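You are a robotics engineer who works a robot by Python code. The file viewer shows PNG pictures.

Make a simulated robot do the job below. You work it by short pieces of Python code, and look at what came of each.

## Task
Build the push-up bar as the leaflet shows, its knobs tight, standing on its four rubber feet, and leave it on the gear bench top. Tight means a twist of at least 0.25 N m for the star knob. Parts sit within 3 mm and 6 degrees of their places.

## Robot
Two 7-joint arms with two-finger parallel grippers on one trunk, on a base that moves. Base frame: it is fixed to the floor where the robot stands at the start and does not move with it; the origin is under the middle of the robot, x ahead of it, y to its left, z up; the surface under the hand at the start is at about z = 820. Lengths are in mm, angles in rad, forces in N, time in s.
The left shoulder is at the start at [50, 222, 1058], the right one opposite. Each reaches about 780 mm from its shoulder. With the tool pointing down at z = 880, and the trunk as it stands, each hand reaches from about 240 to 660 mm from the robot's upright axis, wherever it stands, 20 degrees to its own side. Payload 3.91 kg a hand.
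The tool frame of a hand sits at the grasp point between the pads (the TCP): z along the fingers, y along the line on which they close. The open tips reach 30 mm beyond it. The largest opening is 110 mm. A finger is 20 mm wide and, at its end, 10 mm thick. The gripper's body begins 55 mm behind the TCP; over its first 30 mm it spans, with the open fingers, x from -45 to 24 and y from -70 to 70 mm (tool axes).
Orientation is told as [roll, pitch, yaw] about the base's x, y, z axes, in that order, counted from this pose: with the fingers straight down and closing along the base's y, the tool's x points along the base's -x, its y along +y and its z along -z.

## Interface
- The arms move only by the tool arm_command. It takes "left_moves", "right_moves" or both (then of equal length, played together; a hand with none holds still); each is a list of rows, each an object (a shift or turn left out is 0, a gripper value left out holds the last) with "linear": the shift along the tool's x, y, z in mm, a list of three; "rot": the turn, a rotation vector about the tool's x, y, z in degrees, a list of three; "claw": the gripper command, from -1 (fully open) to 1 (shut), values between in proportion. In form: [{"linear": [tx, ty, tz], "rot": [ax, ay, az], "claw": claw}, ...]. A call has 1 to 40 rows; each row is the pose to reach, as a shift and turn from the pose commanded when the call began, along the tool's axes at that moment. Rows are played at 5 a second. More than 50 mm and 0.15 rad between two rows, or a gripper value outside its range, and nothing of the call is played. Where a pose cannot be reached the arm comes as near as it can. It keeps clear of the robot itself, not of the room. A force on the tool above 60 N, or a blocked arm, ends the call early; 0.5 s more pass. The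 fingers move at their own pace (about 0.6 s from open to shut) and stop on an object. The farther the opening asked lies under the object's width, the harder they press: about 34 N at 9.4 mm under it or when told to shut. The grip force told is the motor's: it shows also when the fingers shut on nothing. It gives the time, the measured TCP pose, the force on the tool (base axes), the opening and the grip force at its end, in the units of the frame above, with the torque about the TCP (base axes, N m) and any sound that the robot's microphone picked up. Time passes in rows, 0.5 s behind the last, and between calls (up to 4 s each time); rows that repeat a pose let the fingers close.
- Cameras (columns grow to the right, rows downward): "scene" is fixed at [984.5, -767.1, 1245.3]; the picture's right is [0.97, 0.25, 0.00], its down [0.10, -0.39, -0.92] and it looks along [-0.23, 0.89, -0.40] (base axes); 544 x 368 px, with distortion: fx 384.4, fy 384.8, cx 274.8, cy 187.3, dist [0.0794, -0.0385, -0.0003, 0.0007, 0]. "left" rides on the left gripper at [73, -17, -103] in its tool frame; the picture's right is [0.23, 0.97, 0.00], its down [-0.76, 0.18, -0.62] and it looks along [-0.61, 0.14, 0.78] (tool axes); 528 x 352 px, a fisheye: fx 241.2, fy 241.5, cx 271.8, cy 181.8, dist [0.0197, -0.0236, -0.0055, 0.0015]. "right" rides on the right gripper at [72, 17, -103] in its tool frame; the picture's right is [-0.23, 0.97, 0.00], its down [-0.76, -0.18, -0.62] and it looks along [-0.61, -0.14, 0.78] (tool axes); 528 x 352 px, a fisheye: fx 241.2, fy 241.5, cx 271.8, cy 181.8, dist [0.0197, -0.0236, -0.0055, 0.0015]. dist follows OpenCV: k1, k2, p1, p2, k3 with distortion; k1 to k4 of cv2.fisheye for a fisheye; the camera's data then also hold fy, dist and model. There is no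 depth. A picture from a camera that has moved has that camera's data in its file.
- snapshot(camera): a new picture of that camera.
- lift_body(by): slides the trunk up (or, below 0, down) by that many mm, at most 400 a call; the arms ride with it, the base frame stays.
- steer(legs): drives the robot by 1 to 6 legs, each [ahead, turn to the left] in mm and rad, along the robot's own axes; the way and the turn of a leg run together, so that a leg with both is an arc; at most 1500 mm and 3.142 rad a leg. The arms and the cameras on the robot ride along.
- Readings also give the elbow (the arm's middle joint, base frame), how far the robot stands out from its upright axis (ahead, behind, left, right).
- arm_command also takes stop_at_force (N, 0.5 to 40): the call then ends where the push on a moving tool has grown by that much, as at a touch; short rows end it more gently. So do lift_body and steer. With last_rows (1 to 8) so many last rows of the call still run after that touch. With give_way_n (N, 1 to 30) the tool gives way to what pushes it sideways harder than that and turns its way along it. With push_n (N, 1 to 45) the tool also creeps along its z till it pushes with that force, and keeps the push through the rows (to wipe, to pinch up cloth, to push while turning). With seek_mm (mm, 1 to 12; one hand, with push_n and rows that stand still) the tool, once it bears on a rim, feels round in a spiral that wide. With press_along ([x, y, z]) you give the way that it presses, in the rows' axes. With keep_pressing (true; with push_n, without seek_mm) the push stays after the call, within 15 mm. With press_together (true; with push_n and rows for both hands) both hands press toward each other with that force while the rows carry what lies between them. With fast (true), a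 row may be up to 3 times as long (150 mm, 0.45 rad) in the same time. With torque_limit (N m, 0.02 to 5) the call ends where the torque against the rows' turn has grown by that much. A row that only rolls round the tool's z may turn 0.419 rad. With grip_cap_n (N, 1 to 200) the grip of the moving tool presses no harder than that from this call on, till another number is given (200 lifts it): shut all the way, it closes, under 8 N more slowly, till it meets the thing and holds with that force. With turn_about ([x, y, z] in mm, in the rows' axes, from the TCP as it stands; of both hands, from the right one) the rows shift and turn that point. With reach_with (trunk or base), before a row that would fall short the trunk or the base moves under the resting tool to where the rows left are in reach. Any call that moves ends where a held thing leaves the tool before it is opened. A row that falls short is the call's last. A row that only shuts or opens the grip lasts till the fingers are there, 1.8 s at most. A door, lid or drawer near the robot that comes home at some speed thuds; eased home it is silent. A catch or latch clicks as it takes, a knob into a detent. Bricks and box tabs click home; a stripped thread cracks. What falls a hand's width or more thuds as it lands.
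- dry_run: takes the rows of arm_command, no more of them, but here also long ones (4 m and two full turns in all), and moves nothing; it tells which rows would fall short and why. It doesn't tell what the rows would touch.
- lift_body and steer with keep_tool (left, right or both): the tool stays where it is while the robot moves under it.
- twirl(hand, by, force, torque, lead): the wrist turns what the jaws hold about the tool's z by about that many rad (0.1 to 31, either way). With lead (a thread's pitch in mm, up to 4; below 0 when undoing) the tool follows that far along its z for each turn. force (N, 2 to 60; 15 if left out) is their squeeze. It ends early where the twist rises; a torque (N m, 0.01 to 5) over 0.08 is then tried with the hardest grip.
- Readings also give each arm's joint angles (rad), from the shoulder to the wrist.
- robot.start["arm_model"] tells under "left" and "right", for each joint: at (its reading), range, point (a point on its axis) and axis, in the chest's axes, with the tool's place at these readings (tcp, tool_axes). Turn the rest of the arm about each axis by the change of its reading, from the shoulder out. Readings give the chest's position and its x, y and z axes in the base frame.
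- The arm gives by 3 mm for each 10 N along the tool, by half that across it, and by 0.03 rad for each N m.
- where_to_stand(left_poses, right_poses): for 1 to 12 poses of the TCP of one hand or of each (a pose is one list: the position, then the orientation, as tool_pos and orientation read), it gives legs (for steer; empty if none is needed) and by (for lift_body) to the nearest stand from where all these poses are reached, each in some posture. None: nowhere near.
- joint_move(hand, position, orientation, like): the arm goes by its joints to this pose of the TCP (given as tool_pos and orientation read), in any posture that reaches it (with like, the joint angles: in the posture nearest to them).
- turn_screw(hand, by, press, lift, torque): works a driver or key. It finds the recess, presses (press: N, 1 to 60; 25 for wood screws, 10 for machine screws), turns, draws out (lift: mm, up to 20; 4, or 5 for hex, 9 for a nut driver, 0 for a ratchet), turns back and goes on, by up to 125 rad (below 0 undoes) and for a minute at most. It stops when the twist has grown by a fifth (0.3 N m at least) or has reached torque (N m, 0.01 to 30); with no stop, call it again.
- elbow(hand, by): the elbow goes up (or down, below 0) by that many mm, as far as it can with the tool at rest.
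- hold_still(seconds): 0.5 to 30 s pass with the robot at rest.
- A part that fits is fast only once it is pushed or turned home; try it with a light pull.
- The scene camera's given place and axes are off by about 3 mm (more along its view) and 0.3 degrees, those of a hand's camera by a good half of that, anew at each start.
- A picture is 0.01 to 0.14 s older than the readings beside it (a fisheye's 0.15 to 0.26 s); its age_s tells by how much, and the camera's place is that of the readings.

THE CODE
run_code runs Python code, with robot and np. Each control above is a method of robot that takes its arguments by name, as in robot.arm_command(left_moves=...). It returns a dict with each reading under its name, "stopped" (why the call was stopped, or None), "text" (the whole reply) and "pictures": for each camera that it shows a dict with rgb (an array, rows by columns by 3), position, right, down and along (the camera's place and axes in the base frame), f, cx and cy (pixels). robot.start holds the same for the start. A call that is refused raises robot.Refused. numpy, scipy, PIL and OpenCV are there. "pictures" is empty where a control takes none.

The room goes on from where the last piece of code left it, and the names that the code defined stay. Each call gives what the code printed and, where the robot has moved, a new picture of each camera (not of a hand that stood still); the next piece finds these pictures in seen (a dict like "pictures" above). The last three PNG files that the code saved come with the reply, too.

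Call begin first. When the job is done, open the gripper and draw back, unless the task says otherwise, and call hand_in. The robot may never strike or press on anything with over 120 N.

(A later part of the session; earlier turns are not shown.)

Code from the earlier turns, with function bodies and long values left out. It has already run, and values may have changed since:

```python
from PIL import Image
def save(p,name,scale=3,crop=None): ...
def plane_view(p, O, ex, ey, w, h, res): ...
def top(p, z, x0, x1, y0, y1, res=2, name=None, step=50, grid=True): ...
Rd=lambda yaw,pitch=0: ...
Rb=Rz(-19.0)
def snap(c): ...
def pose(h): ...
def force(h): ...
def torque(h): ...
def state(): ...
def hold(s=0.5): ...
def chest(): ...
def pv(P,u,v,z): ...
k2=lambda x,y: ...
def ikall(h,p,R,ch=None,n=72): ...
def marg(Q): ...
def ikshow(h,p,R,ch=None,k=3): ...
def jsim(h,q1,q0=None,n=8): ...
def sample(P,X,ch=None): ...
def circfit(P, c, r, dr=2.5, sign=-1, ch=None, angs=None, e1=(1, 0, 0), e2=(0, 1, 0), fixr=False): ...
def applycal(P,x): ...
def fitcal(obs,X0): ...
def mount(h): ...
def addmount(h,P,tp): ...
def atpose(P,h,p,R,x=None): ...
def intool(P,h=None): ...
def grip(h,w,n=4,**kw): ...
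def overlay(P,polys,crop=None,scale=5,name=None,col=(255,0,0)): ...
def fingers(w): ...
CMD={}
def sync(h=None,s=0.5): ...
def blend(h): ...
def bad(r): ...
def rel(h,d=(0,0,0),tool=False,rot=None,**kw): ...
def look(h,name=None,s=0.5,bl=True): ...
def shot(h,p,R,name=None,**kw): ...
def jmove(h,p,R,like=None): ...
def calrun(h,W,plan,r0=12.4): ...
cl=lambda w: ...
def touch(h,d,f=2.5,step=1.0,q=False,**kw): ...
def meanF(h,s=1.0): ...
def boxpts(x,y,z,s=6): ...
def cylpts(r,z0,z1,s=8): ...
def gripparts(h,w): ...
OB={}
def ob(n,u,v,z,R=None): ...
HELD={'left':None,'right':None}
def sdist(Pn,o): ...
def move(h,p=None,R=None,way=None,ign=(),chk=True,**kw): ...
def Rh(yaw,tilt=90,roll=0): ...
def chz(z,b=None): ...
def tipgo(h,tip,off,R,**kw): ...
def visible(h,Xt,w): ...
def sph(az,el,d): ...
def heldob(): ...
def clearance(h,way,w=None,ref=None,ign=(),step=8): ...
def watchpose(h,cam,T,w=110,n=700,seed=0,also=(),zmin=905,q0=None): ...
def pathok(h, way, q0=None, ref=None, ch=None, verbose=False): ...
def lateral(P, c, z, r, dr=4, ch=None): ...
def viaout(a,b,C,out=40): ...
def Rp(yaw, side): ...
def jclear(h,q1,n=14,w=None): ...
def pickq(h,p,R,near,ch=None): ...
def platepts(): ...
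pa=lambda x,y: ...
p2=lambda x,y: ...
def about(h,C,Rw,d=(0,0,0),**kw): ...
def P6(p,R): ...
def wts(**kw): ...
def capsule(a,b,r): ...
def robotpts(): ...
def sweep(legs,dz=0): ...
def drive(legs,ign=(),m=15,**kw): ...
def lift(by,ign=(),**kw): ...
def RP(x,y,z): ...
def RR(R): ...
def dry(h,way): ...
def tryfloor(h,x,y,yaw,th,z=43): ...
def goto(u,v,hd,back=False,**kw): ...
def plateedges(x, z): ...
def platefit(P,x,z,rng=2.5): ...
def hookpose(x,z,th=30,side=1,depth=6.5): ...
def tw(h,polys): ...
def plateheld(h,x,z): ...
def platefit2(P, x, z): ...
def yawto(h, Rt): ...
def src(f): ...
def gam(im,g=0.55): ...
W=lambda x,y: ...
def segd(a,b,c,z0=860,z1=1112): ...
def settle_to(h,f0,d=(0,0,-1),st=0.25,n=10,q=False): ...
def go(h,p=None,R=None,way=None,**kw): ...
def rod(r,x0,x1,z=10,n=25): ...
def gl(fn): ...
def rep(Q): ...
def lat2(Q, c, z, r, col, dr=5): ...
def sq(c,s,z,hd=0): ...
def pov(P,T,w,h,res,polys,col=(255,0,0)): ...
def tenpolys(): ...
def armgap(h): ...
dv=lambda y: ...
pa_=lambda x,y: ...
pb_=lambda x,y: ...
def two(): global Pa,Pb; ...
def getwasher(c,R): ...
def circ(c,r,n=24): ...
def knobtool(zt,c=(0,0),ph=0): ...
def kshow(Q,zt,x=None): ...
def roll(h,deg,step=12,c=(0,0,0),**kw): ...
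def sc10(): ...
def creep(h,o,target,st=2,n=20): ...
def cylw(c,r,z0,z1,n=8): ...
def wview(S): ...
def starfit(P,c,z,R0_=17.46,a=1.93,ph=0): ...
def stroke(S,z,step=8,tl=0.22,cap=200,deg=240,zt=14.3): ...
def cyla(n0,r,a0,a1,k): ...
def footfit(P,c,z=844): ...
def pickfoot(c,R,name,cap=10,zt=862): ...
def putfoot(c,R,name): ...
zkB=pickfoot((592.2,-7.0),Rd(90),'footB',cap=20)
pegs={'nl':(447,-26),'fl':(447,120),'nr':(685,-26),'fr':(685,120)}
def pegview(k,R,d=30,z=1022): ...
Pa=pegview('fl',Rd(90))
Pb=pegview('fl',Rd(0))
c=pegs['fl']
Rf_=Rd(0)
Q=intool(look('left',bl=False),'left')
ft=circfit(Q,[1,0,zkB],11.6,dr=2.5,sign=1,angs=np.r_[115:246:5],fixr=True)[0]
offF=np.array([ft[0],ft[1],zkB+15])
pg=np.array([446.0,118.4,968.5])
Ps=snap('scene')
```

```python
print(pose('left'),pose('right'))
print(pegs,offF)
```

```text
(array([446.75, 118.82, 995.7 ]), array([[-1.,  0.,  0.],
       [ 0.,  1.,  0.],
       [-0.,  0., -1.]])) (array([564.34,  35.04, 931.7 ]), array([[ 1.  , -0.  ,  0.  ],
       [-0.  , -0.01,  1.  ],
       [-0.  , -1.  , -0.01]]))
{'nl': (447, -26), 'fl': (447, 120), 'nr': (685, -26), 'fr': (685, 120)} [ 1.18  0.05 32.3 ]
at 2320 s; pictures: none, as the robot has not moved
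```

```python
def snd(r):
    t=r['text']
    return [l for l in t.split('\n') if any(k in l.lower() for k in ('sound','click','crack','thud','heard'))]
print(hold(1.0)['text'])
for i in range(8):
    r=rel('left',(0,0,-0.8),q=True,chk=False)
    s=snd(r); r2=hold(0.6)
    fL=force('left'); fR=force('right')
    print(CMD['left'][0].round(1),pose('left')[0].round(1),fL.round(1),torque('left').round(2),'R',fR.round(1),pose('right')[0].round(1),s,snd(r2))
    if fL[2]>8: break
```

```text
t: 2321.2
left_tool_pos: [461.1, -33.1, 995.7]
left_orientation: [0.004, -0.003, -0.334]
left_ft_force: [0.1, 0.7, 0.4]
left_mean force: [-0.02, 0.03, 0.03]
left_torque: [-0.01, 0.02, 0.01]
left_grip_width: 22.2
left_grasp_force: 19.4
left_joint angles: [1.66, 0.742, -1.597, 1.655, 1.637, -1.595, -0.658]
left_elbow: [193.6, -144.2, 1176.2]
right_tool_pos: [545.0, -150.6, 931.7]
right_orientation: [-1.556, -0.002, 2.807]
right_ft_force: [-0.2, -0.2, -0.4]
right_mean force: [0.01, -0.12, -0.72]
right_torque: [0.0, 0.02, 0.0]
right_grip_width: 21.5
right_grasp_force: 33.4
right_joint angles: [0.623, 0.031, -1.592, 1.773, -0.946, -1.693, -0.126]
right_elbow: [760.3, -403.8, 915.1]
trunk travel left (down, up): [-398.0, 84.0]
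robot x, y, heading: [486.9, -545.1, 1.239]
stands out: [530.0, 293.0, 471.0, 293.0]
chest position: [487.4, -545.9, 1156.2]
chest axes: [[0.3274, 0.9449, 0.0], [-0.9449, 0.3274, 0.0], [0.0, 0.0, 1.0]]
stops so far: 1
[447.2 118.4 994.9] [446.9 118.4 995.8] [-0.7  1.5  0.4] [0.04 0.04 0.  ] R [ 1.2 -0.7 -0.5] [564.4  34.9 931.7] [] []
[447.2 118.4 994.1] [445.9 118.3 995.7] [-0.4  0.7  0.2] [ 0.03 -0.01  0.01] R [ 0.1 -0.6 -0.5] [564.3  35.  931.6] [] []
[447.2 118.4 993.3] [446.4 119.3 993.7] [-0.3  0.1  0.8] [0.02 0.02 0.  ] R [ 2.  -0.7 -1.3] [564.3  35.  931.7] [] []
[447.2 118.4 992.5] [446.3 119.3 993.7] [-1.1  0.1  0.9] [0.02 0.01 0.  ] R [ 0.5  0.6 -0.7] [564.3  35.  931.7] [] []
[447.2 118.4 991.7] [446.6 118.1 993.5] [-0.1  0.6 -0.1] [ 0.01 -0.01 -0.03] R [ 0.2  0.2 -1.2] [564.3  35.  931.7] [] []
[447.2 118.4 990.9] [446.6 118.3 993.1] [-0.5  0.8  1.3] [-0.01  0.01  0.  ] R [0.4 0.1 0. ] [564.3  35.  931.7] [] []
[447.2 118.4 990.1] [446.6 118.3 993.1] [0.7 0.  3.7] [ 0.03 -0.02  0.02] R [ 0.2  0.6 -0.6] [564.4  34.9 931.7] [] []
[447.2 118.4 989.3] [446.3 118.5 993.2] [-0.9  1.   5. ] [-0.1  -0.05 -0.01] R [-0.1 -0.  -1. ] [564.4  34.9 931.7] ['heard: snap'] []
at 2329 s; pictures: scene, left
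```

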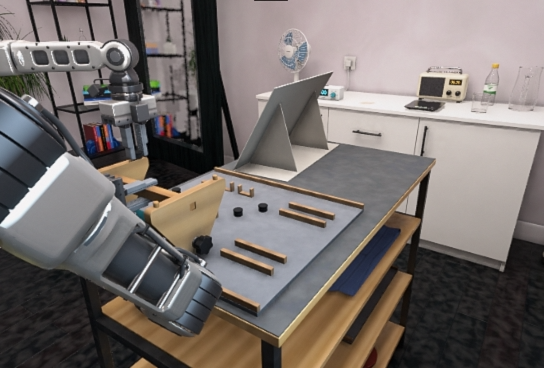

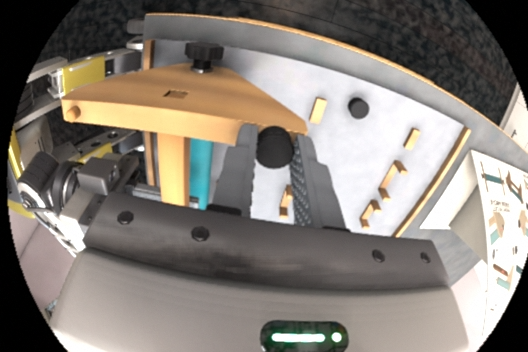

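```python
def stepz(h,dz,n,fmax=None,fmin=None):
    for i in range(n):
        r=rel(h,(0,0,dz),q=True,chk=False)
        s=snd(r); r2=hold(0.7)
        fL=force(h); o='right' if h=='left' else 'left'
        print(CMD[h][0].round(1),pose(h)[0].round(1),fL.round(1),torque(h).round(2),'other',force(o).round(1),pose(o)[0].round(1),s,snd(r2))
        if fmax is not None and fL[2]>fmax: break
        if fmin is not None and fL[2]<fmin: break
stepz('left',-0.7,4,fmax=9)
print('pull')
stepz('left',1.0,10,fmin=-1.8)
```

```text
[447.2 118.4 988.6] [446.5 118.4 993.2] [-2.5  1.5  6.4] [-0.07 -0.04  0.  ] other [-0.4  0.6 -0.6] [564.4  34.8 931.7] [] []
[447.2 118.4 987.9] [446.2 117.7 992.1] [-1.   0.3  7.9] [-0.08  0.02 -0.02] other [ 0.1  0.7 -1.2] [564.4  34.8 931.8] [] []
[447.2 118.4 987.2] [446.2 117.8 992. ] [-0.9  1.2  8. ] [-0.14 -0.   -0.05] other [ 0.7 -0.3 -1.6] [564.5  34.8 931.8] [] []
[447.2 118.4 986.5] [446.3 117.9 991.9] [-1.9  2.   8.9] [-0.07  0.04 -0.01] other [ 0.5  0.1 -1.4] [564.6  34.8 931.8] [] []
pull
[447.2 118.4 987.5] [447.2 120.  990.7] [-0.6  0.6  8.1] [-0.14  0.05 -0.01] other [ 1.   0.5 -0.1] [564.6  34.9 931.9] [] []
[447.2 118.4 988.5] [447.2 119.8 990.8] [0.4 0.1 5.8] [-0.06  0.02  0.02] other [ 0.8  0.5 -1.2] [564.6  34.9 931.9] [] []
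[447.2 118.4 989.5] [447.3 119.5 990.8] [-1.   1.6  4.5] [0.01 0.01 0.  ] other [ 1.5 -0.3 -1. ] [564.6  34.8 931.8] [] []
[447.2 118.4 990.5] [446.1 119.4 991.9] [-1.3  1.1  3.4] [ 0.01 -0.01 -0.04] other [ 1.2 -0.2 -0.8] [564.5  34.8 931.8] [] []
[447.2 118.4 991.5] [447.  118.1 992. ] [-1.8  1.3  1.1] [ 0.13  0.06 -0.02] other [ 2.6 -1.2 -1.2] [564.5  34.8 931.7] [] []
[447.2 118.4 992.5] [446.9 118.2 992.1] [-0.6  0.6 -2.9] [0.14 0.04 0.03] other [ 0.4 -0.2  0. ] [564.5  35.  931.7] [] []
at 2340 s; pictures: scene
```

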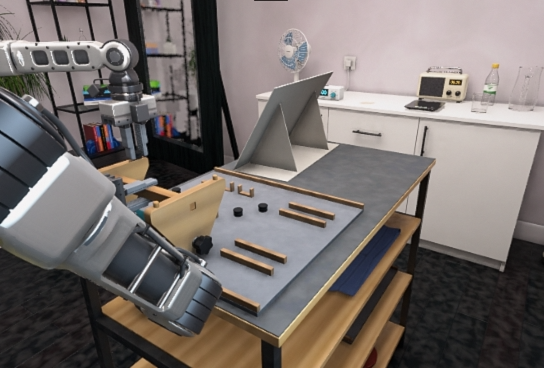

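```python
r=hold(1.5); print(force('left'),pose('left')[0])
stepz('left',0.7,2,fmin=-2.5)
r=hold(1.5); print(force('left'),pose('left')[0])
move('left',[447.2,118.4,991.8],Rd(0),chk=False,q=True); hold(1.0); print(force('left'))
grip('left',36,n=5)
rel('left',(0,0,35),step=10,chk=False,q=True)
ob('ftfl',(434,459),(106,131),(959,976))
go('left',[466,119,1030],Rd(0),q=True)
P=look('left')
```

```text
[-1.08  0.37 -2.  ] [446.95 118.26 992.1 ]
[447.2 118.4 993.2] [447.2 117.6 990.7] [ 0.7 -0.2 -2.7] [ 0.16 -0.03 -0.02] other [ 0.  -0.9 -0.8] [564.2  35.  931.7] [] []
[ 0.51 -0.25 -3.  ] [447.05 117.66 990.7 ]
[ 0.6  0.1 -0.1]
left p [447.3 117.6 990.6] z [ 0.  0. -1.] x [-1.  0.  0.] F [ 1.1 -0.1  0.2] T [0.   0.   0.01] w 36.5 g 0.0
  | stops so far: 1
at 2349 s; pictures: scene, left
```

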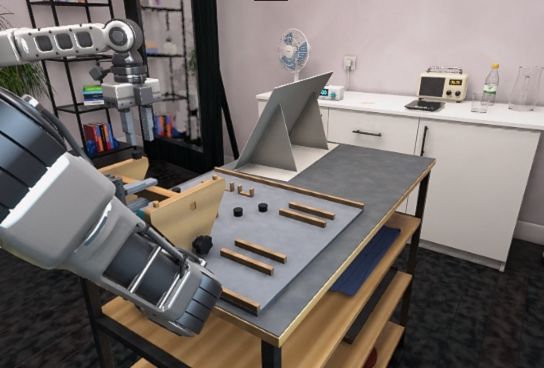

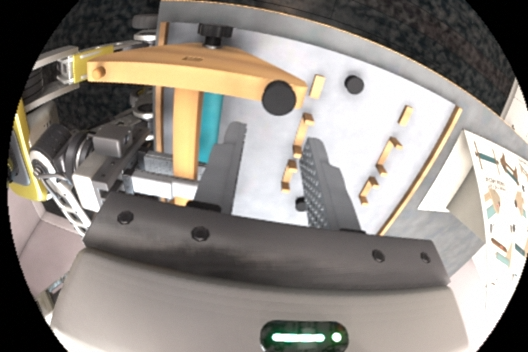

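```python
pegs['fl']=(446,118.4); pegs['nl']=(446,-27)
P1=pegview('nl',Rd(0))
```

```text
  (resync left [ 2.6  1.6 -1.9] )
at 2351 s; pictures: scene, left
```

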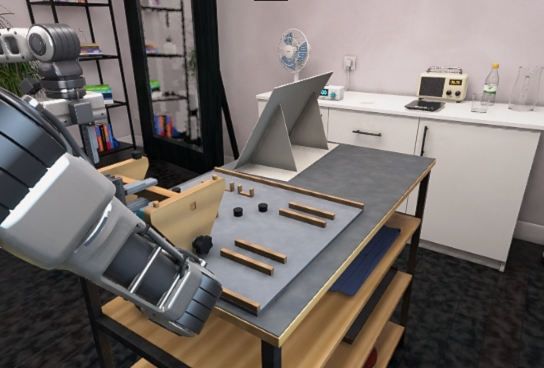

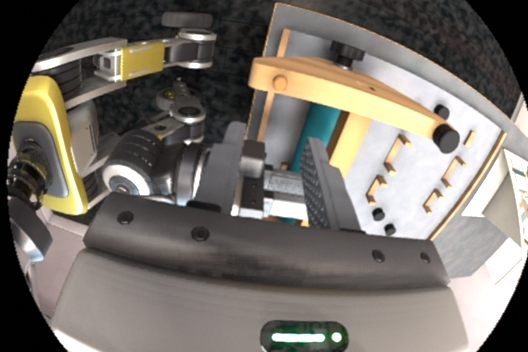

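```python
print(CMD['left'][0],pose('left')[0])
for y in (-60,60,-45,45):
    R=Rd(y); c=pegs['nl']
    p=np.array([c[0],c[1],1022])-30*R[:,0]
    print(y,dry('left',[(p,R)])[0][:150],clearance('left',[(p,R)],None))
im=top(P1,968.5,426,466,-47,-7,res=12,step=5,name='a.png')
```

```text
[ 478.63  -25.35 1020.1 ] [ 478.63  -25.35 1020.1 ]
-60 every row is in reach {}
60 every row is in reach {}
-45 every row is in reach {}
45 every row is in reach {}
at 2351 s; pictures: scene, a.png
```

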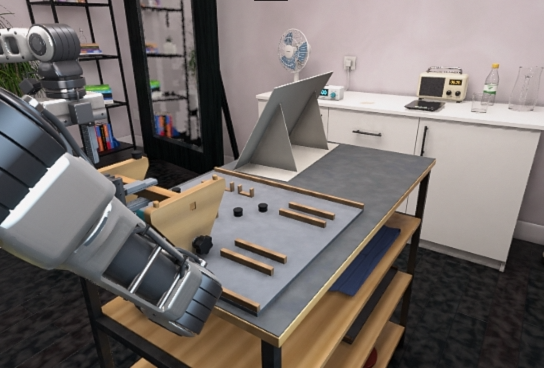

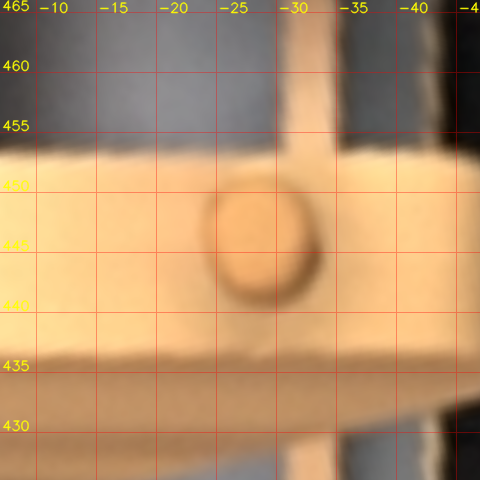

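```python
P2=pegview('nl',Rd(45))
print(CMD['left'][0],pose('left')[0])
im2=top(P2,968.5,426,466,-47,-7,res=12,step=5)
P3=pegview('nl',Rd(0))
print(CMD['left'][0],pose('left')[0])
im3=top(P3,968.5,426,466,-47,-7,res=12,step=5)
Image.fromarray(np.hstack([im2,im3])).save('a.png')
```

```text
(resync left [-3.6 -2.3  1.5] )
[ 463.6    -8.11 1023.5 ] [ 463.6    -8.11 1023.5 ]
[ 476.8   -26.36 1022.45] [ 477.59  -25.71 1022.9 ]
at 2356 s; pictures: scene, a.png
```

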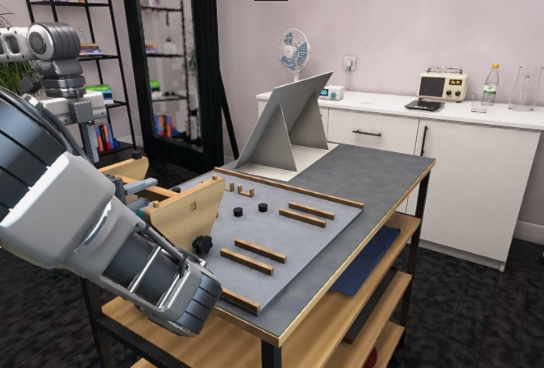

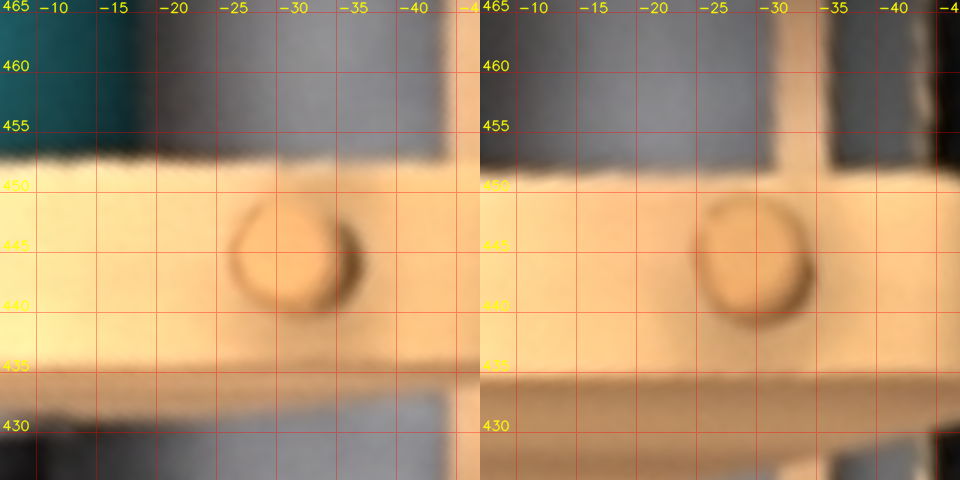

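```python
pegs['nl']=(445.6,-29.2)
print([k for k in OB if 'foot' in k or k.startswith('ft')])
go('left',way=[([470,120,1040],Rd(0)),([445,220,1040],Rd(0)),([445,220,930],Rd(0))],q=True,step=30)
zk=pickfoot((445,220),Rd(0),'footA',cap=20)
print(zk,pose('left')[0])
P=look('left',bl=False); Pt=intool(P,'left')
im=plane_view(Pt,[0,0,zk],[0,1,0],[-1,0,0],50,50,10)
Image.fromarray(im).save('a.png')
for ang in [np.arange(120,241,6),np.r_[np.arange(130,231,5),np.arange(-40,41,5)]]:
    print(circfit(Pt,[0,0,zk],11.5,dr=3,sign=1,angs=ang))
```

```text
['footC', 'footD', 'footA', 'ftfl']
foot (array([445.43, 220.4 , 844.  ]), np.float64(11.74105916878698), np.float64(0.06630914858245696))
left p [445.4 220.4 863.4] z [ 0. -0. -1.] x [-1. -0.  0.] F [-0.3  0.6  0.5] T [-0.   -0.02 -0.02] w 22.1 g 19.4
  | stops so far: 1
19.399999999999977 [445.74 221.59 897.  ]
(array([ 0.23,  0.28, 19.4 ]), np.float64(11.425420115026785), np.float64(0.06276083541423283))
(array([ 1.52,  0.33, 19.4 ]), np.float64(12.580014423468802), np.float64(0.23197771365296305))
at 2369 s; pictures: scene, left, a.png
```

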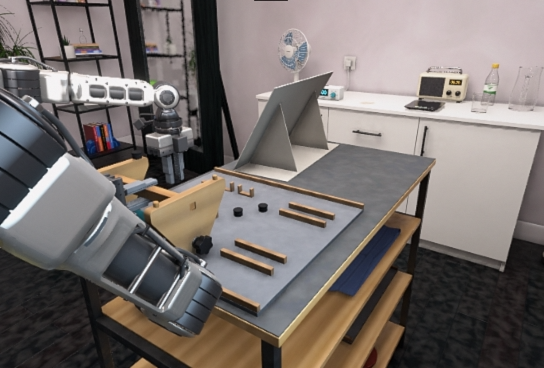

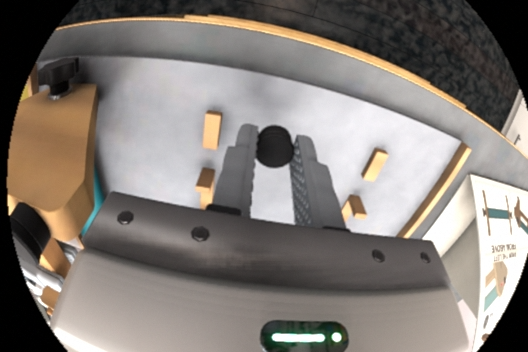

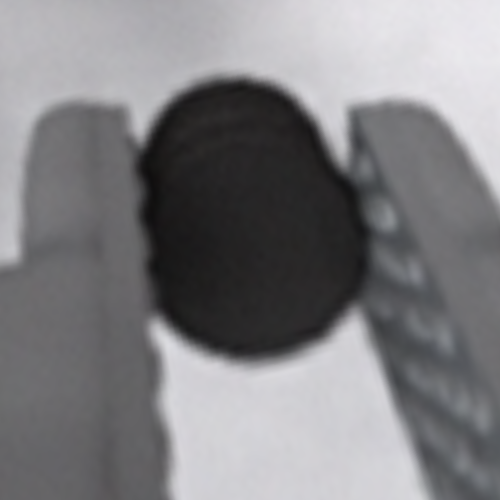

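```python
offF=np.array([0.3,0.1,34.4]); R=Rd(0)
def overpeg(k,R,zb):
    c=pegs[k]; return np.array([c[0],c[1],zb])-R@offF
go('left',way=[([445,220,1040],R),(overpeg('nl',R,1005),R),(overpeg('nl',R,985),R)],q=True,step=30)
go('left',overpeg('nl',R,973),R,q=True,step=5,chk=False)
P=look('left',bl=False); print(CMD['left'][0],pose('left')[0],force('left'))
overlay_=top(P,968.5,426,466,-49,-9,res=12,step=5,name='a.png')
```

```text
[ 445.9  -29.3 1007.4] [ 447.55  -29.39 1009.  ] [-0.32  0.31 -0.3 ]
at 2374 s; pictures: scene, left, a.png
```

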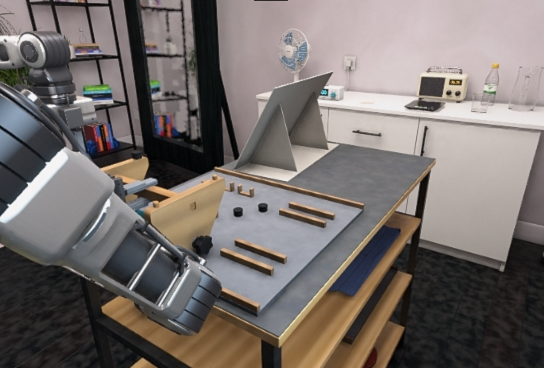

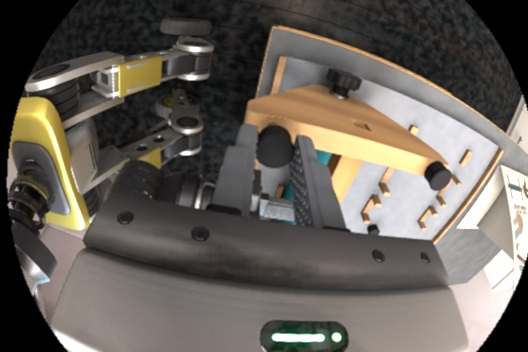

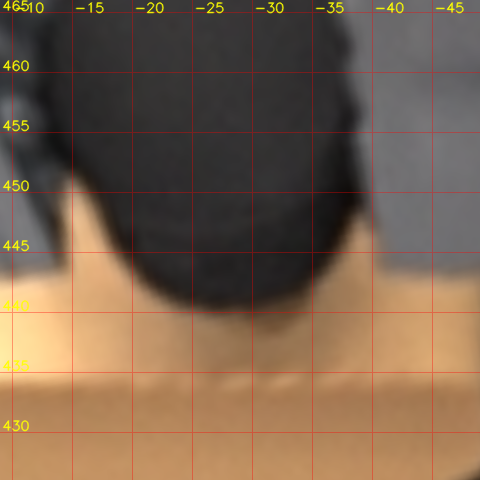

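```python
def lowerfoot(zseat,fmax=2.5):
    # step down till contact or seat
    for i in range(25):
        z=CMD['left'][0][2]
        if z<=zseat: break
        r=rel('left',(0,0,-1.0),q=True,chk=False); s=snd(r); hold(0.6); f=force('left')
        print(CMD['left'][0].round(1),pose('left')[0].round(1),f.round(1),torque('left').round(2),'other',force('right').round(1),s)
        if f[2]>fmax or np.hypot(*f[:2])>5: break
rel('left',(-0.6,0,-2),q=True,chk=False)
lowerfoot(959.5+offF[2])
```

```text
[ 445.3  -29.3 1004.4] [ 445.9  -30.4 1004.8] [-0.3 -0.1 -0.9] [0.   0.   0.01] other [-0.4 -0.  -0.1] []
[ 445.3  -29.3 1003.4] [ 446.1  -29.9 1004.5] [ 0.8  0.3 -0.5] [-0.02  0.02 -0.03] other [-0.8 -0.9 -1.1] []
[ 445.3  -29.3 1002.4] [ 445.   -28.8 1003.9] [-0.5  0.2 -1. ] [0. 0. 0.] other [ 0.2 -0.3 -0.8] []
[ 445.3  -29.3 1001.4] [ 444.8  -30.2 1002.4] [ 0.9 -0.3 -0.3] [-0.01 -0.   -0.01] other [ 0.2  0.5 -0.5] []
[ 445.3  -29.3 1000.4] [ 446.3  -29.2 1001.4] [-0.2 -0.5 -1.6] [ 0.02  0.02 -0.01] other [-0.9 -0.5  0. ] []
[445.3 -29.3 999.4] [ 445.8  -28.5 1000.1] [ 1.3 -0.9  1.1] [-0.03 -0.02  0.04] other [-0.4 -0.4 -1.8] []
[445.3 -29.3 998.4] [445.9 -28.7 999.8] [ 0.3 -0.3  2.7] [-0.02 -0.02  0.  ] other [-0.1  0.1 -1.2] []
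at 2382 s; pictures: scene, left
```

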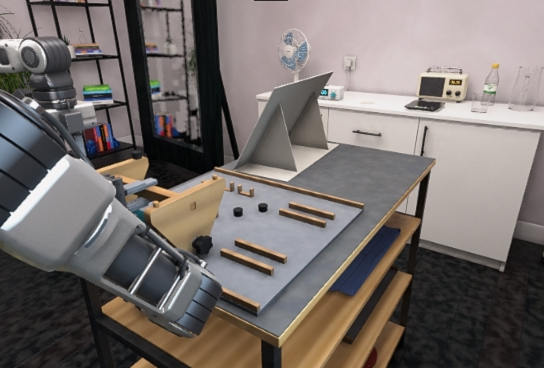

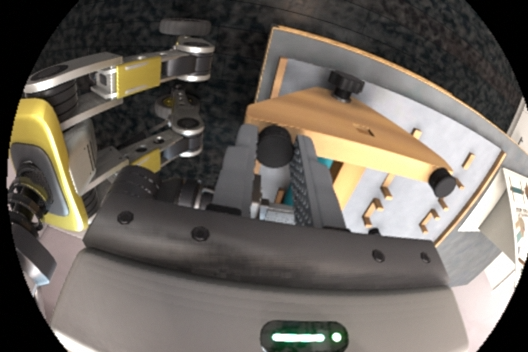

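```python
def mforce(h,s=1.2):
    r=hold(s); return Rb.T@np.array(r[h+'_mean force'])
print(mforce('left'))
for i in range(3):
    r=rel('left',(0,0,-0.7),q=True,chk=False); f=mforce('left')
    print(CMD['left'][0].round(1),pose('left')[0].round(1),f.round(1),torque('left').round(2),'other',force('right').round(1),snd(r))
    if f[2]>5: break
```

```text
[ 0.8  -0.49  1.99]
[445.3 -29.3 997.7] [445.7 -29.7 998.5] [ 0.7 -0.9  1.4] [-0.04 -0.06  0.01] other [-1.  -0.  -0.6] []
[445.3 -29.3 997. ] [445.9 -29.9 998.2] [2.  0.5 0.5] [ 0.02 -0.09  0.  ] other [-0.3 -0.2 -0.6] []
[445.3 -29.3 996.3] [445.7 -29.7 996.9] [ 0.8 -0.   0.5] [ 0.03  0.   -0.01] other [-1.8 -0.3 -1.6] []
at 2388 s; pictures: scene, left
```

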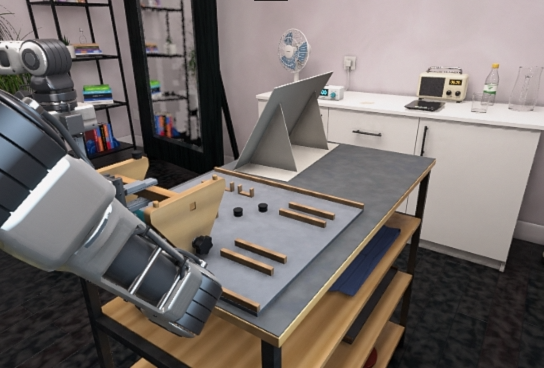

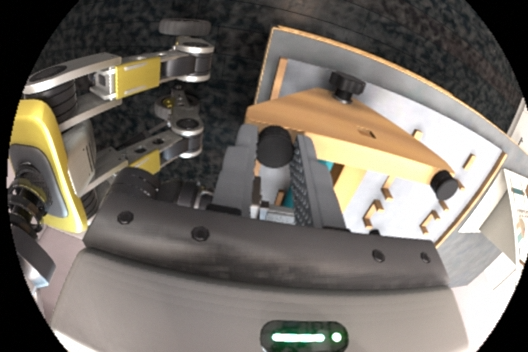

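```python
def presshome(fmax=8,n=14,dz=-0.8):
    got=[]
    for i in range(n):
        r=rel('left',(0,0,dz),q=True,chk=False); s=snd(r); r2=hold(0.8); s+=snd(r2); got+=s
        f=Rb.T@np.array(r2['left_mean force'])
        print(CMD['left'][0].round(1),pose('left')[0].round(1),f.round(1),torque('left').round(2),'other',force('right').round(1),pose('right')[0].round(1),s)
        if f[2]>fmax: break
    return got
def pulltest(fmin=-2.2,n=12):
    z0=None
    for i in range(n):
        r=rel('left',(0,0,1.0),q=True,chk=False); r2=hold(0.8); f=Rb.T@np.array(r2['left_mean force'])
        print('  pull',CMD['left'][0].round(1),pose('left')[0].round(1),f.round(1),snd(r))
        if f[2]<fmin:
            rel('left',(0,0,-1.0),q=True,chk=False); return True
    return False
rel('left',(0.5,0,0),q=True,chk=False)
g=presshome(); print(g)
if g: print(pulltest())
```

```text
[445.8 -29.3 995.5] [445.7 -29.7 996.8] [ 0.6  0.2 -0.1] [ 0.02 -0.08 -0.03] other [-0.6 -1.3 -0.6] [564.2  35.  931.7] []
[445.8 -29.3 994.7] [446.  -30.1 995.5] [ 0.2 -0.1  0.1] [ 0.02 -0.    0.  ] other [-0.3 -0.7  0.7] [564.2  35.  931.7] []
[445.8 -29.3 993.9] [446.1 -29.9 995. ] [ 0.5  0.2 -0.2] [ 0.   -0.01  0.02] other [-0.8 -0.7 -1.1] [564.2  35.  931.7] []
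[445.8 -29.3 993.1] [445.7 -29.3 992.9] [ 3.1 -0.5  1.4] [-0.04 -0.08 -0.03] other [-1.  -0.9 -1.5] [564.2  34.9 931.7] []
[445.8 -29.3 992.3] [445.2 -29.8 992.3] [ 3.5 -0.2  2.8] [-0.08 -0.06  0.01] other [-3.2 -0.7 -1.2] [564.2  34.8 931.7] ['heard: snap']
[445.8 -29.3 991.5] [445.2 -29.8 992.3] [ 3.  -0.4  2.7] [-0.07 -0.04 -0.04] other [-1.3 -0.  -1.4] [564.2  34.9 931.7] []
[445.8 -29.3 990.7] [445.4 -29.8 992.1] [ 2.  -2.5  7.6] [-0.14 -0.06 -0.05] other [-2.2 -0.1 -2.7] [564.2  34.7 931.7] []
[445.8 -29.3 989.9] [445.2 -30.3 991.9] [ 2.7 -1.7  7.1] [-0.08 -0.05 -0.05] other [-2.1 -1.  -2.1] [564.2  34.6 931.8] []
[445.8 -29.3 989.1] [445.4 -30.3 991.8] [ 1.  -3.1 10.2] [-0.05 -0.04 -0.01] other [-1.6 -0.5 -1.1] [564.2  34.6 931.8] []
['heard: snap']
  pull [445.8 -29.3 990.1] [445.4 -30.2 991.8] [ 0.9 -2.3  7.8] []
  pull [445.8 -29.3 991.1] [445.5 -30.2 991.8] [ 0.3 -0.4  2.6] []
  pull [445.8 -29.3 992.1] [445.3 -29.5 992.1] [ 2.1 -0.6  0.4] []
  pull [445.8 -29.3 993.1] [445.3 -29.4 992.2] [ 1.2  0.6 -2.5] []
True
at 2404 s; pictures: scene, left
```

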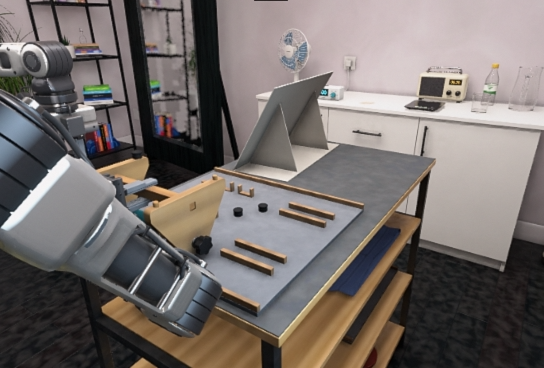

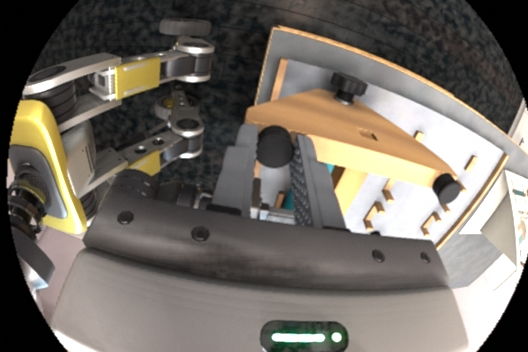

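```python
def letgo(k):
    grip('left',36,n=5); rel('left',(0,0,40),step=10,chk=False,q=True)
    c=pegs[k]; ob('ft'+k,(c[0]-12,c[0]+12),(c[1]-12,c[1]+12),(959,976))
letgo('nl')
pegs['nr']=(685,-29); pegs['fr']=(685,118)
ims=[]
for k,y in [('nr',0),('fr',0)]:
    P=pegview(k,Rd(y),z=1030); c=pegs[k]; print(CMD['left'][0],pose('left')[0])
    ims.append(top(P,968.0,c[0]-20,c[0]+20,c[1]-20,c[1]+20,res=12,step=5))
Image.fromarray(np.hstack(ims)).save('a.png')
```

```text
left p [445.4 -29.5 992.1] z [ 0. -0. -1.] x [-1. -0. -0.] F [-0.9 -0.1 -0.9] T [0.03 0.03 0.02] w 36.5 g 0.1
  | stops so far: 1
[ 715.14  -28.7  1030.43] [ 715.43  -28.11 1031.3 ]
[ 715.1   118.43 1030.38] [ 715.39  119.73 1031.5 ]
at 2412 s; pictures: scene, left, a.png
```

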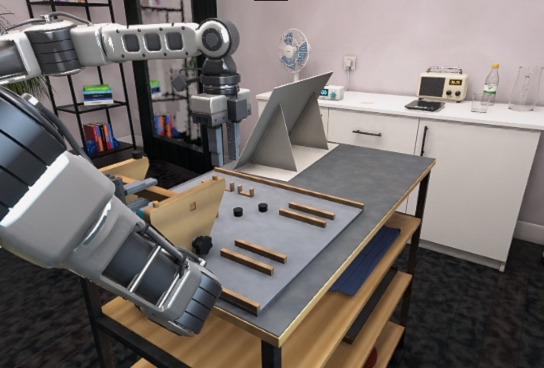

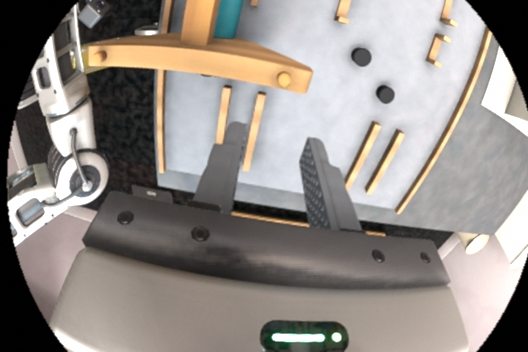

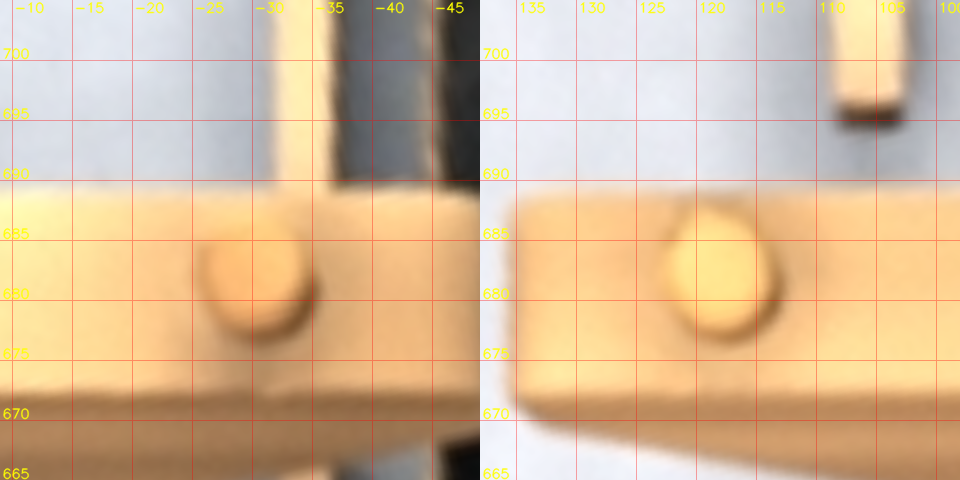

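```python
pegs['nr']=(683.4,-29.6); pegs['fr']=(683.7,118.2)
P=look('left',bl=False)
fD=footfit(P,(658,215)); fC=footfit(P,(693,265)); print(fD,fC)
for nm,c in (('footD',fD[0]),('footC',fC[0])):
    for yaw in (0,30,60):
        for pit in (0,-8,-14,-20,-27,8,14,20,27):
            R=Rd(yaw,pit); tg=np.array([c[0],c[1],837.])-25*R[:,2]/abs(R[2,2])
            t=dry('left',[(tg+[0,0,120],R),(tg,R)])[0]
            if t.startswith('every'): print(nm,yaw,pit,R[:,2].round(2),'ok')
```

```text
(array([657.63, 216.46, 844.  ]), np.float64(11.670347586803423), np.float64(0.05522154277207303)) (array([693.14, 267.87, 844.  ]), np.float64(11.543882951755142), np.float64(0.09016340666866896))
footD 0 0 [ 0.  0. -1.] ok
footD 0 -8 [ 0.14  0.   -0.99] ok
footD 0 -14 [ 0.24  0.   -0.97] ok
footD 0 -20 [ 0.34  0.   -0.94] ok
footD 0 -27 [ 0.45  0.   -0.89] ok
footD 30 0 [ 0.  0. -1.] ok
footD 30 -8 [ 0.12  0.07 -0.99] ok
footD 30 -14 [ 0.21  0.12 -0.97] ok
footD 30 -20 [ 0.3   0.17 -0.94] ok
footD 30 -27 [ 0.39  0.23 -0.89] ok
footD 60 0 [ 0.  0. -1.] ok
footD 60 -8 [ 0.07  0.12 -0.99] ok
footD 60 -14 [ 0.12  0.21 -0.97] ok
footD 60 -20 [ 0.17  0.3  -0.94] ok
footD 60 -27 [ 0.23  0.39 -0.89] ok
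footC 30 -20 [ 0.3   0.17 -0.94] ok
footC 30 -27 [ 0.39  0.23 -0.89] ok
footC 60 -20 [ 0.17  0.3  -0.94] ok
footC 60 -27 [ 0.23  0.39 -0.89] ok
at 2413 s; pictures: scene
```

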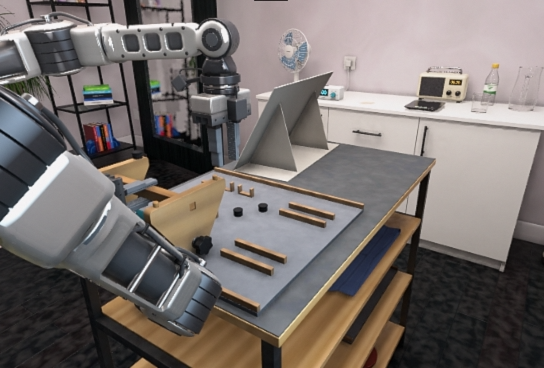

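```python
print({k:OB[k] for k in ('plA','plB','brH','knA','knB')})
c=fD[0]
for yaw in (-15,0,15,30,45,60,75):
    R=Rd(yaw); tg=np.array([c[0],c[1],862.])
    way=[(np.r_[c[:2],1030],R),(tg,R)]
    print(yaw,dry('left',way)[0][:100],clearance('left',way,36,ign=('footD',)))
```

```text
{'plA': (array([447.,  47., 899.]), array([10., 97., 70.]), array([[1., 0., 0.],
       [0., 1., 0.],
       [0., 0., 1.]])), 'plB': (array([685.,  47., 899.]), array([10., 97., 70.]), array([[1., 0., 0.],
       [0., 1., 0.],
       [0., 0., 1.]])), 'brH': (array([566.,  47., 886.]), array([109.,  22.,  57.]), array([[1., 0., 0.],
       [0., 1., 0.],
       [0., 0., 1.]])), 'knA': (array([424.,  47., 852.]), array([13., 20., 23.]), array([[1., 0., 0.],
       [0., 1., 0.],
       [0., 0., 1.]])), 'knB': (array([708.,  47., 852.]), array([13., 20., 23.]), array([[1., 0., 0.],
       [0., 1., 0.],
       [0., 0., 1.]]))}
-15 every row is in reach {'body:plB': -6.8, 'finger:mat': 3.5, 'finger:post623_177': 11.2, 'finger:footC': 11.6}
0 every row is in reach {'body:plB': 2.5, 'finger:mat': 3.5}
15 every row is in reach {'finger:mat': 3.5, 'body:plB': 5.1}
30 every row is in reach {'body:plB': 3.0, 'finger:mat': 3.5}
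45 every row is in reach {'body:plB': -0.3, 'finger:mat': 3.5}
60 every row is in reach {'finger:mat': 3.5, 'body:plB': 5.3, 'cam:plB': 6.4}
75 every row is in reach {'cam:plB': -7.3, 'finger:mat': 3.5}
at 2413 s; pictures: scene
```

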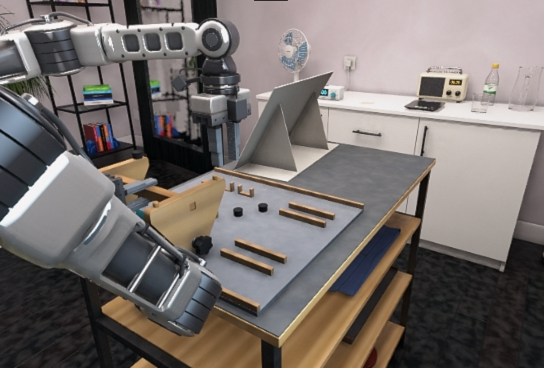

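```python
R=Rd(15); c=fD[0]
go('left',way=[(np.r_[c[:2],1030],R),(np.r_[c[:2],930],R)],q=True,step=20)
print(force('left'),pose('right')[0],force('right'),chest())
zk=pickfoot(c[:2],R,'footD',cap=20)
print(zk,pose('left')[0],pose('right')[0],force('right'))
P=look('left',bl=False); Pt=intool(P,'left')
im=plane_view(Pt,[0,0,zk],[0,1,0],[-1,0,0],50,50,10)
Image.fromarray(im).save('a.png')
cf=circfit(Pt,[0,0,zk],11.5,dr=3,sign=1,angs=np.arange(120,241,6)); print(cf)
```

```text
[-0.51 -0.07 -0.4 ] [564.24  35.01 931.7 ] [ 0.26 -0.76 -0.7 ] (array([ 638.16, -357.51, 1157.7 ]), array([[ 0., -1., -0.],
       [ 1.,  0.,  0.],
       [ 0., -0.,  1.]]))
foot (array([658.61, 214.91, 844.  ]), np.float64(11.653350175422103), np.float64(0.04743846691722986))
left p [657.9 215.3 862.1] z [-0.  0. -1.] x [-0.97 -0.26  0.  ] F [-0.1  0.5 -0.4] T [-0.02 -0.01  0.01] w 22.4 g 20.1
  | stops so far: 1
18.100000000000023 [658.83 215.22 897.1 ] [564.24  35.01 931.7 ] [-1.2   0.11 -1.1 ]
(array([-0.25,  0.21, 18.1 ]), np.float64(11.230228330687648), np.float64(0.10018709980658613))
at 2425 s; pictures: scene, left, a.png
```

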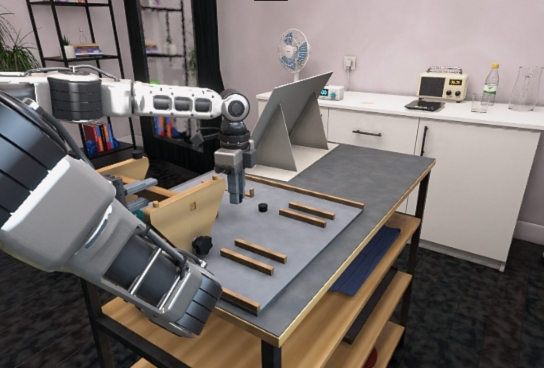

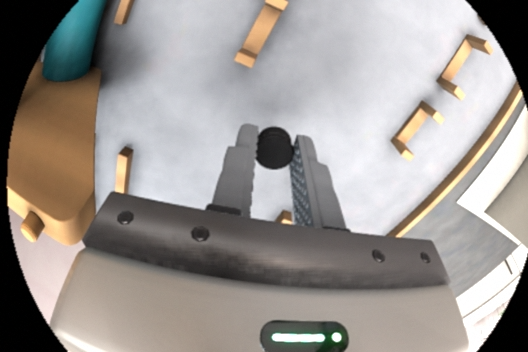

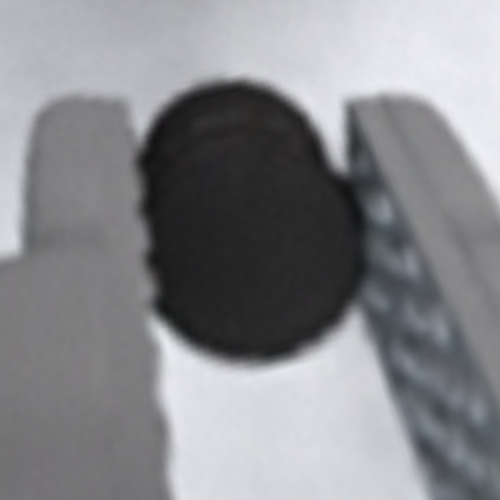

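```python
offF=np.array([0.0,0.1,33.1]); c=CMD['left'][0].copy()
go('left',np.r_[c[:2],1035],Rd(15),q=True,step=20,ign=('footD',))
R=Rd(0)
go('left',way=[(overpeg('nr',R,1000),R),(overpeg('nr',R,985),R)],q=True,step=30)
go('left',overpeg('nr',R,972),R,q=True,step=5,chk=False)
P=look('left',bl=False); print(CMD['left'][0],pose('left')[0],force('left'))
lowerfoot(959.5+offF[2])
```

```text
[ 683.4  -29.7 1005.1] [ 681.31  -31.61 1006.3 ] [-0.12 -0.25  0.3 ]
[ 683.4  -29.7 1004.1] [ 683.1  -29.7 1003.1] [-0.   0.3  0.3] [-0.04 -0.   -0.02] other [ 0.  0. -1.] []
[ 683.4  -29.7 1003.1] [ 682.8  -31.7 1003.4] [0.7 0.1 0.4] [ 0.01 -0.01  0.  ] other [ 0.5 -0.2 -0.4] []
[ 683.4  -29.7 1002.1] [ 682.4  -31.5 1002. ] [0.2 0.3 1. ] [ 0.01  0.01 -0.02] other [ 0.1 -0.4 -1.4] []
[ 683.4  -29.7 1001.1] [ 682.   -30.7 1000.3] [-0.4 -0.1 -0.6] [-0.02 -0.02  0.  ] other [-0.1  0.1 -0.2] []
[ 683.4  -29.7 1000.1] [681.6 -29.2 999.7] [-0.1  0.2  0.4] [ 0.01 -0.01 -0.01] other [ 0.6 -0.8 -0.9] []
[683.4 -29.7 999.1] [681.9 -30.8 998.1] [0.8 0.9 0. ] [0.06 0.01 0.  ] other [-0.1  0.4 -0.3] []
[683.4 -29.7 998.1] [682.3 -30.3 996.3] [-0.2  0.7  0.2] [ 0.   -0.01 -0.02] other [ 0.6 -0.1 -1.8] []
[683.4 -29.7 997.1] [682.1 -30.4 997.8] [1.1 1.7 1.6] [ 0.04 -0.07 -0.01] other [-0.5 -0.5 -1.2] []
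[683.4 -29.7 996.1] [682.7 -29.5 994.7] [0.5 0.4 1.1] [ 0.03 -0.01  0.03] other [-0.8 -1.1 -0.8] []
[683.4 -29.7 995.1] [681.7 -30.2 994.1] [0.2 1.1 0.4] [ 0.01 -0.05  0.04] other [-0.2 -0.5 -1.9] []
[683.4 -29.7 994.1] [681.6 -30.1 994.1] [0.3 1.  0.8] [-0.01 -0.   -0.03] other [ 0.3 -0.4 -0.4] []
[683.4 -29.7 993.1] [683.3 -30.1 992.6] [ 0.  -0.1 -0.5] [ 0.01 -0.01  0.  ] other [ 0.5  0.5 -0.8] []
[683.4 -29.7 992.1] [683.7 -31.  992.4] [0.7 0.9 0. ] [ 0.04 -0.03  0.01] other [-0.6 -1.4 -1.4] ['heard: snap']
at 2445 s; pictures: scene, left
```

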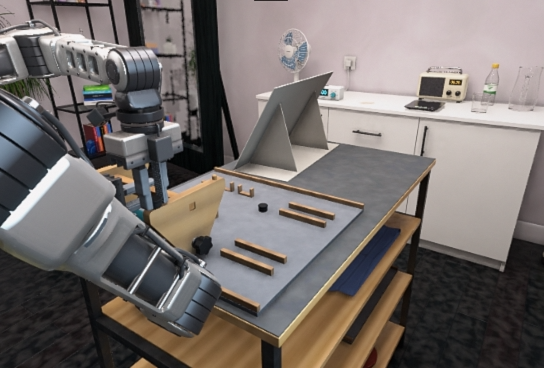

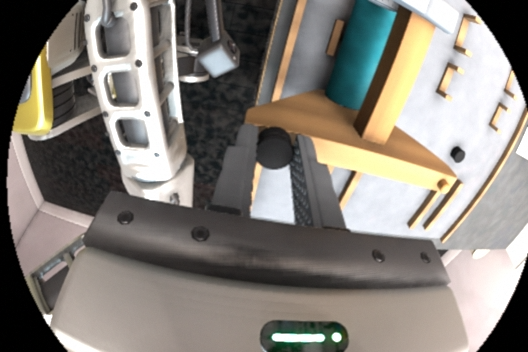

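```python
g=presshome(fmax=6,n=8)
ok=pulltest(); print(ok)
if ok: letgo('nr')
```

```text
[683.4 -29.7 991.3] [683.7 -31.  992.4] [0.9 1.2 3. ] [ 0.03 -0.01  0.01] other [-1.5 -1.7  0.3] [564.2  34.6 931.7] []
[683.4 -29.7 990.5] [683.7 -30.9 992.4] [ 1.2 -0.4  5. ] [ 0.03 -0.03 -0.02] other [-1.9 -1.3 -1.1] [564.2  34.5 931.8] []
[683.4 -29.7 989.7] [683.8 -31.4 992.2] [-0.2  0.1  7. ] [ 0.02 -0.    0.  ] other [-1.4 -0.9 -1.5] [563.9  34.1 931.6] []
  pull [683.4 -29.7 990.7] [683.7 -31.1 992.2] [ 1.3 -0.4  5.1] []
  pull [683.4 -29.7 991.7] [683.6 -30.7 992.3] [ 1.5 -0.   2.8] []
  pull [683.4 -29.7 992.7] [683.8 -30.5 992.4] [0.7 0.6 0.5] []
  pull [683.4 -29.7 993.7] [683.1 -30.4 992. ] [ 0.4  0.8 -2.6] []
True
left p [683.1 -30.4 992. ] z [-0.  0. -1.] x [-1. -0. -0.] F [ 0.4 -0.7  0.4] T [ 0.03  0.02 -0.01] w 36.3 g 0.0
  | stops so far: 1
at 2456 s; pictures: scene, left
```

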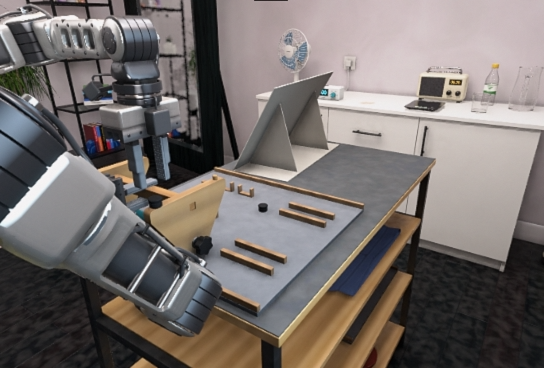

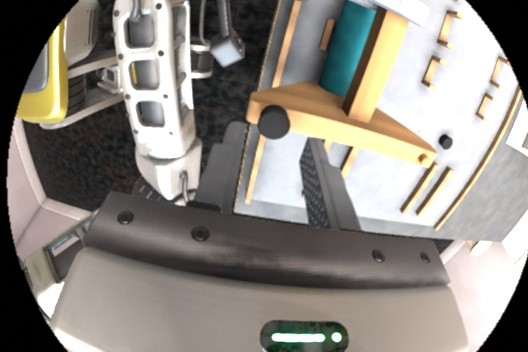

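```python
c=fC[0]
for yaw in (30,40,50):
  for pit in (-20,-24):
    R=Rd(yaw,pit); tg=np.array([c[0],c[1],837.])-25*R[:,2]/abs(R[2,2])
    way=[(np.r_[tg[:2],1040],R),(tg,R)]
    t2=np.array([560,250,837.])-25*R[:,2]/abs(R[2,2])
    way2=way+[(tg+[0,0,50],R),(t2+[0,0,50],R),(t2,R)]
    print(yaw,pit,dry('left',way2)[0][:100],clearance('left',way2,36,ign=('footC',)))
```

```text
30 -20 every row is in reach {'cam:plA': -9.3, 'finger:mat': 1.9, 'cam:ftfl': 2.2}
30 -24 every row is in reach {'cam:plA': -10.0, 'cam:ftfl': -2.0, 'finger:mat': 2.0}
40 -20 every row is in reach {'cam:plA': -4.7, 'cam:ftfl': -1.2, 'finger:mat': 1.9}
40 -24 every row is in reach {'cam:plA': -9.7, 'cam:ftfl': -5.0, 'finger:mat': 2.0}
50 -20 every row is in reach {'cam:plA': -5.5, 'finger:mat': 1.9, 'cam:ftfl': 2.1, 'finger:rib276': 11.9}
50 -24 every row is in reach {'cam:plA': -9.2, 'cam:ftfl': -3.6, 'finger:mat': 2.0, 'body:plB': 3.5}
at 2456 s; pictures: scene
```

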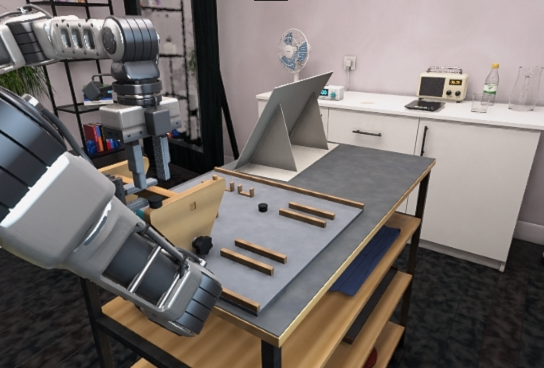

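```python
R=Rd(30,-20); tg=np.array([c[0],c[1],837.])-25*R[:,2]/abs(R[2,2])
way=[(np.r_[tg[:2],1040],R),(tg,R)]
print(clearance('left',way,36,ign=('footC',)))
for s in [(600,250),(610,240),(620,235),(590,260)]:
    t2=np.array([*s,837.])-25*R[:,2]/abs(R[2,2])
    way2=way+[(tg+[0,0,50],R),(t2+[0,0,50],R),(t2,R)]
    way3=way2+[(t2+[0,0,50],R),(np.r_[s,912],Rd(15)),(np.r_[s,862],Rd(15))]
    print(s,dry('left',way3)[0][:100],clearance('left',way3,36,ign=('footC',)))
```

```text
{'finger:mat': 1.9}
(600, 250) left hand would fall short: row 17 (row 17: the arm is stretched; short by 37.0 mm and 0.0 rad; the  {'finger:mat': 1.9}
(610, 240) every row is in reach {'finger:mat': 1.9}
(620, 235) every row is in reach {'finger:mat': 1.9, 'finger:post623_177': 10.7}
(590, 260) left hand would fall short: row 17 (row 17: the arm is stretched; short by 44.0 mm and 0.035 rad; no {'finger:mat': 1.9}
at 2456 s; pictures: scene
```

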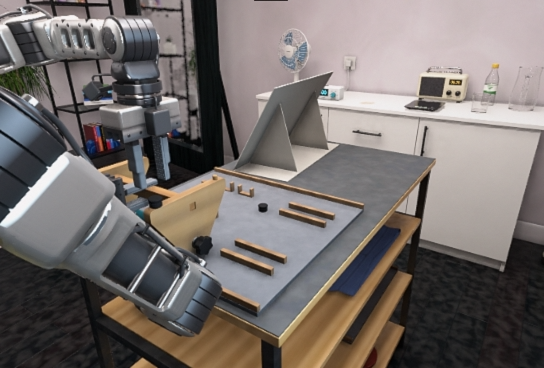

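```python
s=(603,232)
t2=np.array([*s,837.])-25*R[:,2]/abs(R[2,2])
way2=way+[(tg+[0,0,50],R),(t2+[0,0,50],R),(t2,R)]
way3=way2+[(t2+[0,0,50],R),(np.r_[s,912],Rd(15)),(np.r_[s,862],Rd(15))]
print(s,dry('left',way3)[0][:100],clearance('left',way3,36,ign=('footC',)))
go('left',way=[(np.r_[tg[:2],1040],R),(np.r_[tg[:2],930],R)],q=True,step=20)
zk=pickfoot(c[:2],R,'footC',cap=20,zt=862.5)
print(zk,pose('left')[0],state('left') if False else '')
```

```text
(603, 232) every row is in reach {'finger:mat': 1.9}
foot (array([693.61, 267.82, 844.  ]), np.float64(11.622316476293479), np.float64(0.09457099676625536))
left p [685.4 261.7 863.4] z [ 0.29  0.17 -0.94] x [-0.81 -0.47 -0.34] F [0.1 0.9 0.6] T [-0.02  0.02 -0.01] w 22.3 g 20.1
  | stops so far: 1
19.399999999999977 [683.69 262.17 898.4 ]
at 2470 s; pictures: scene, left
```

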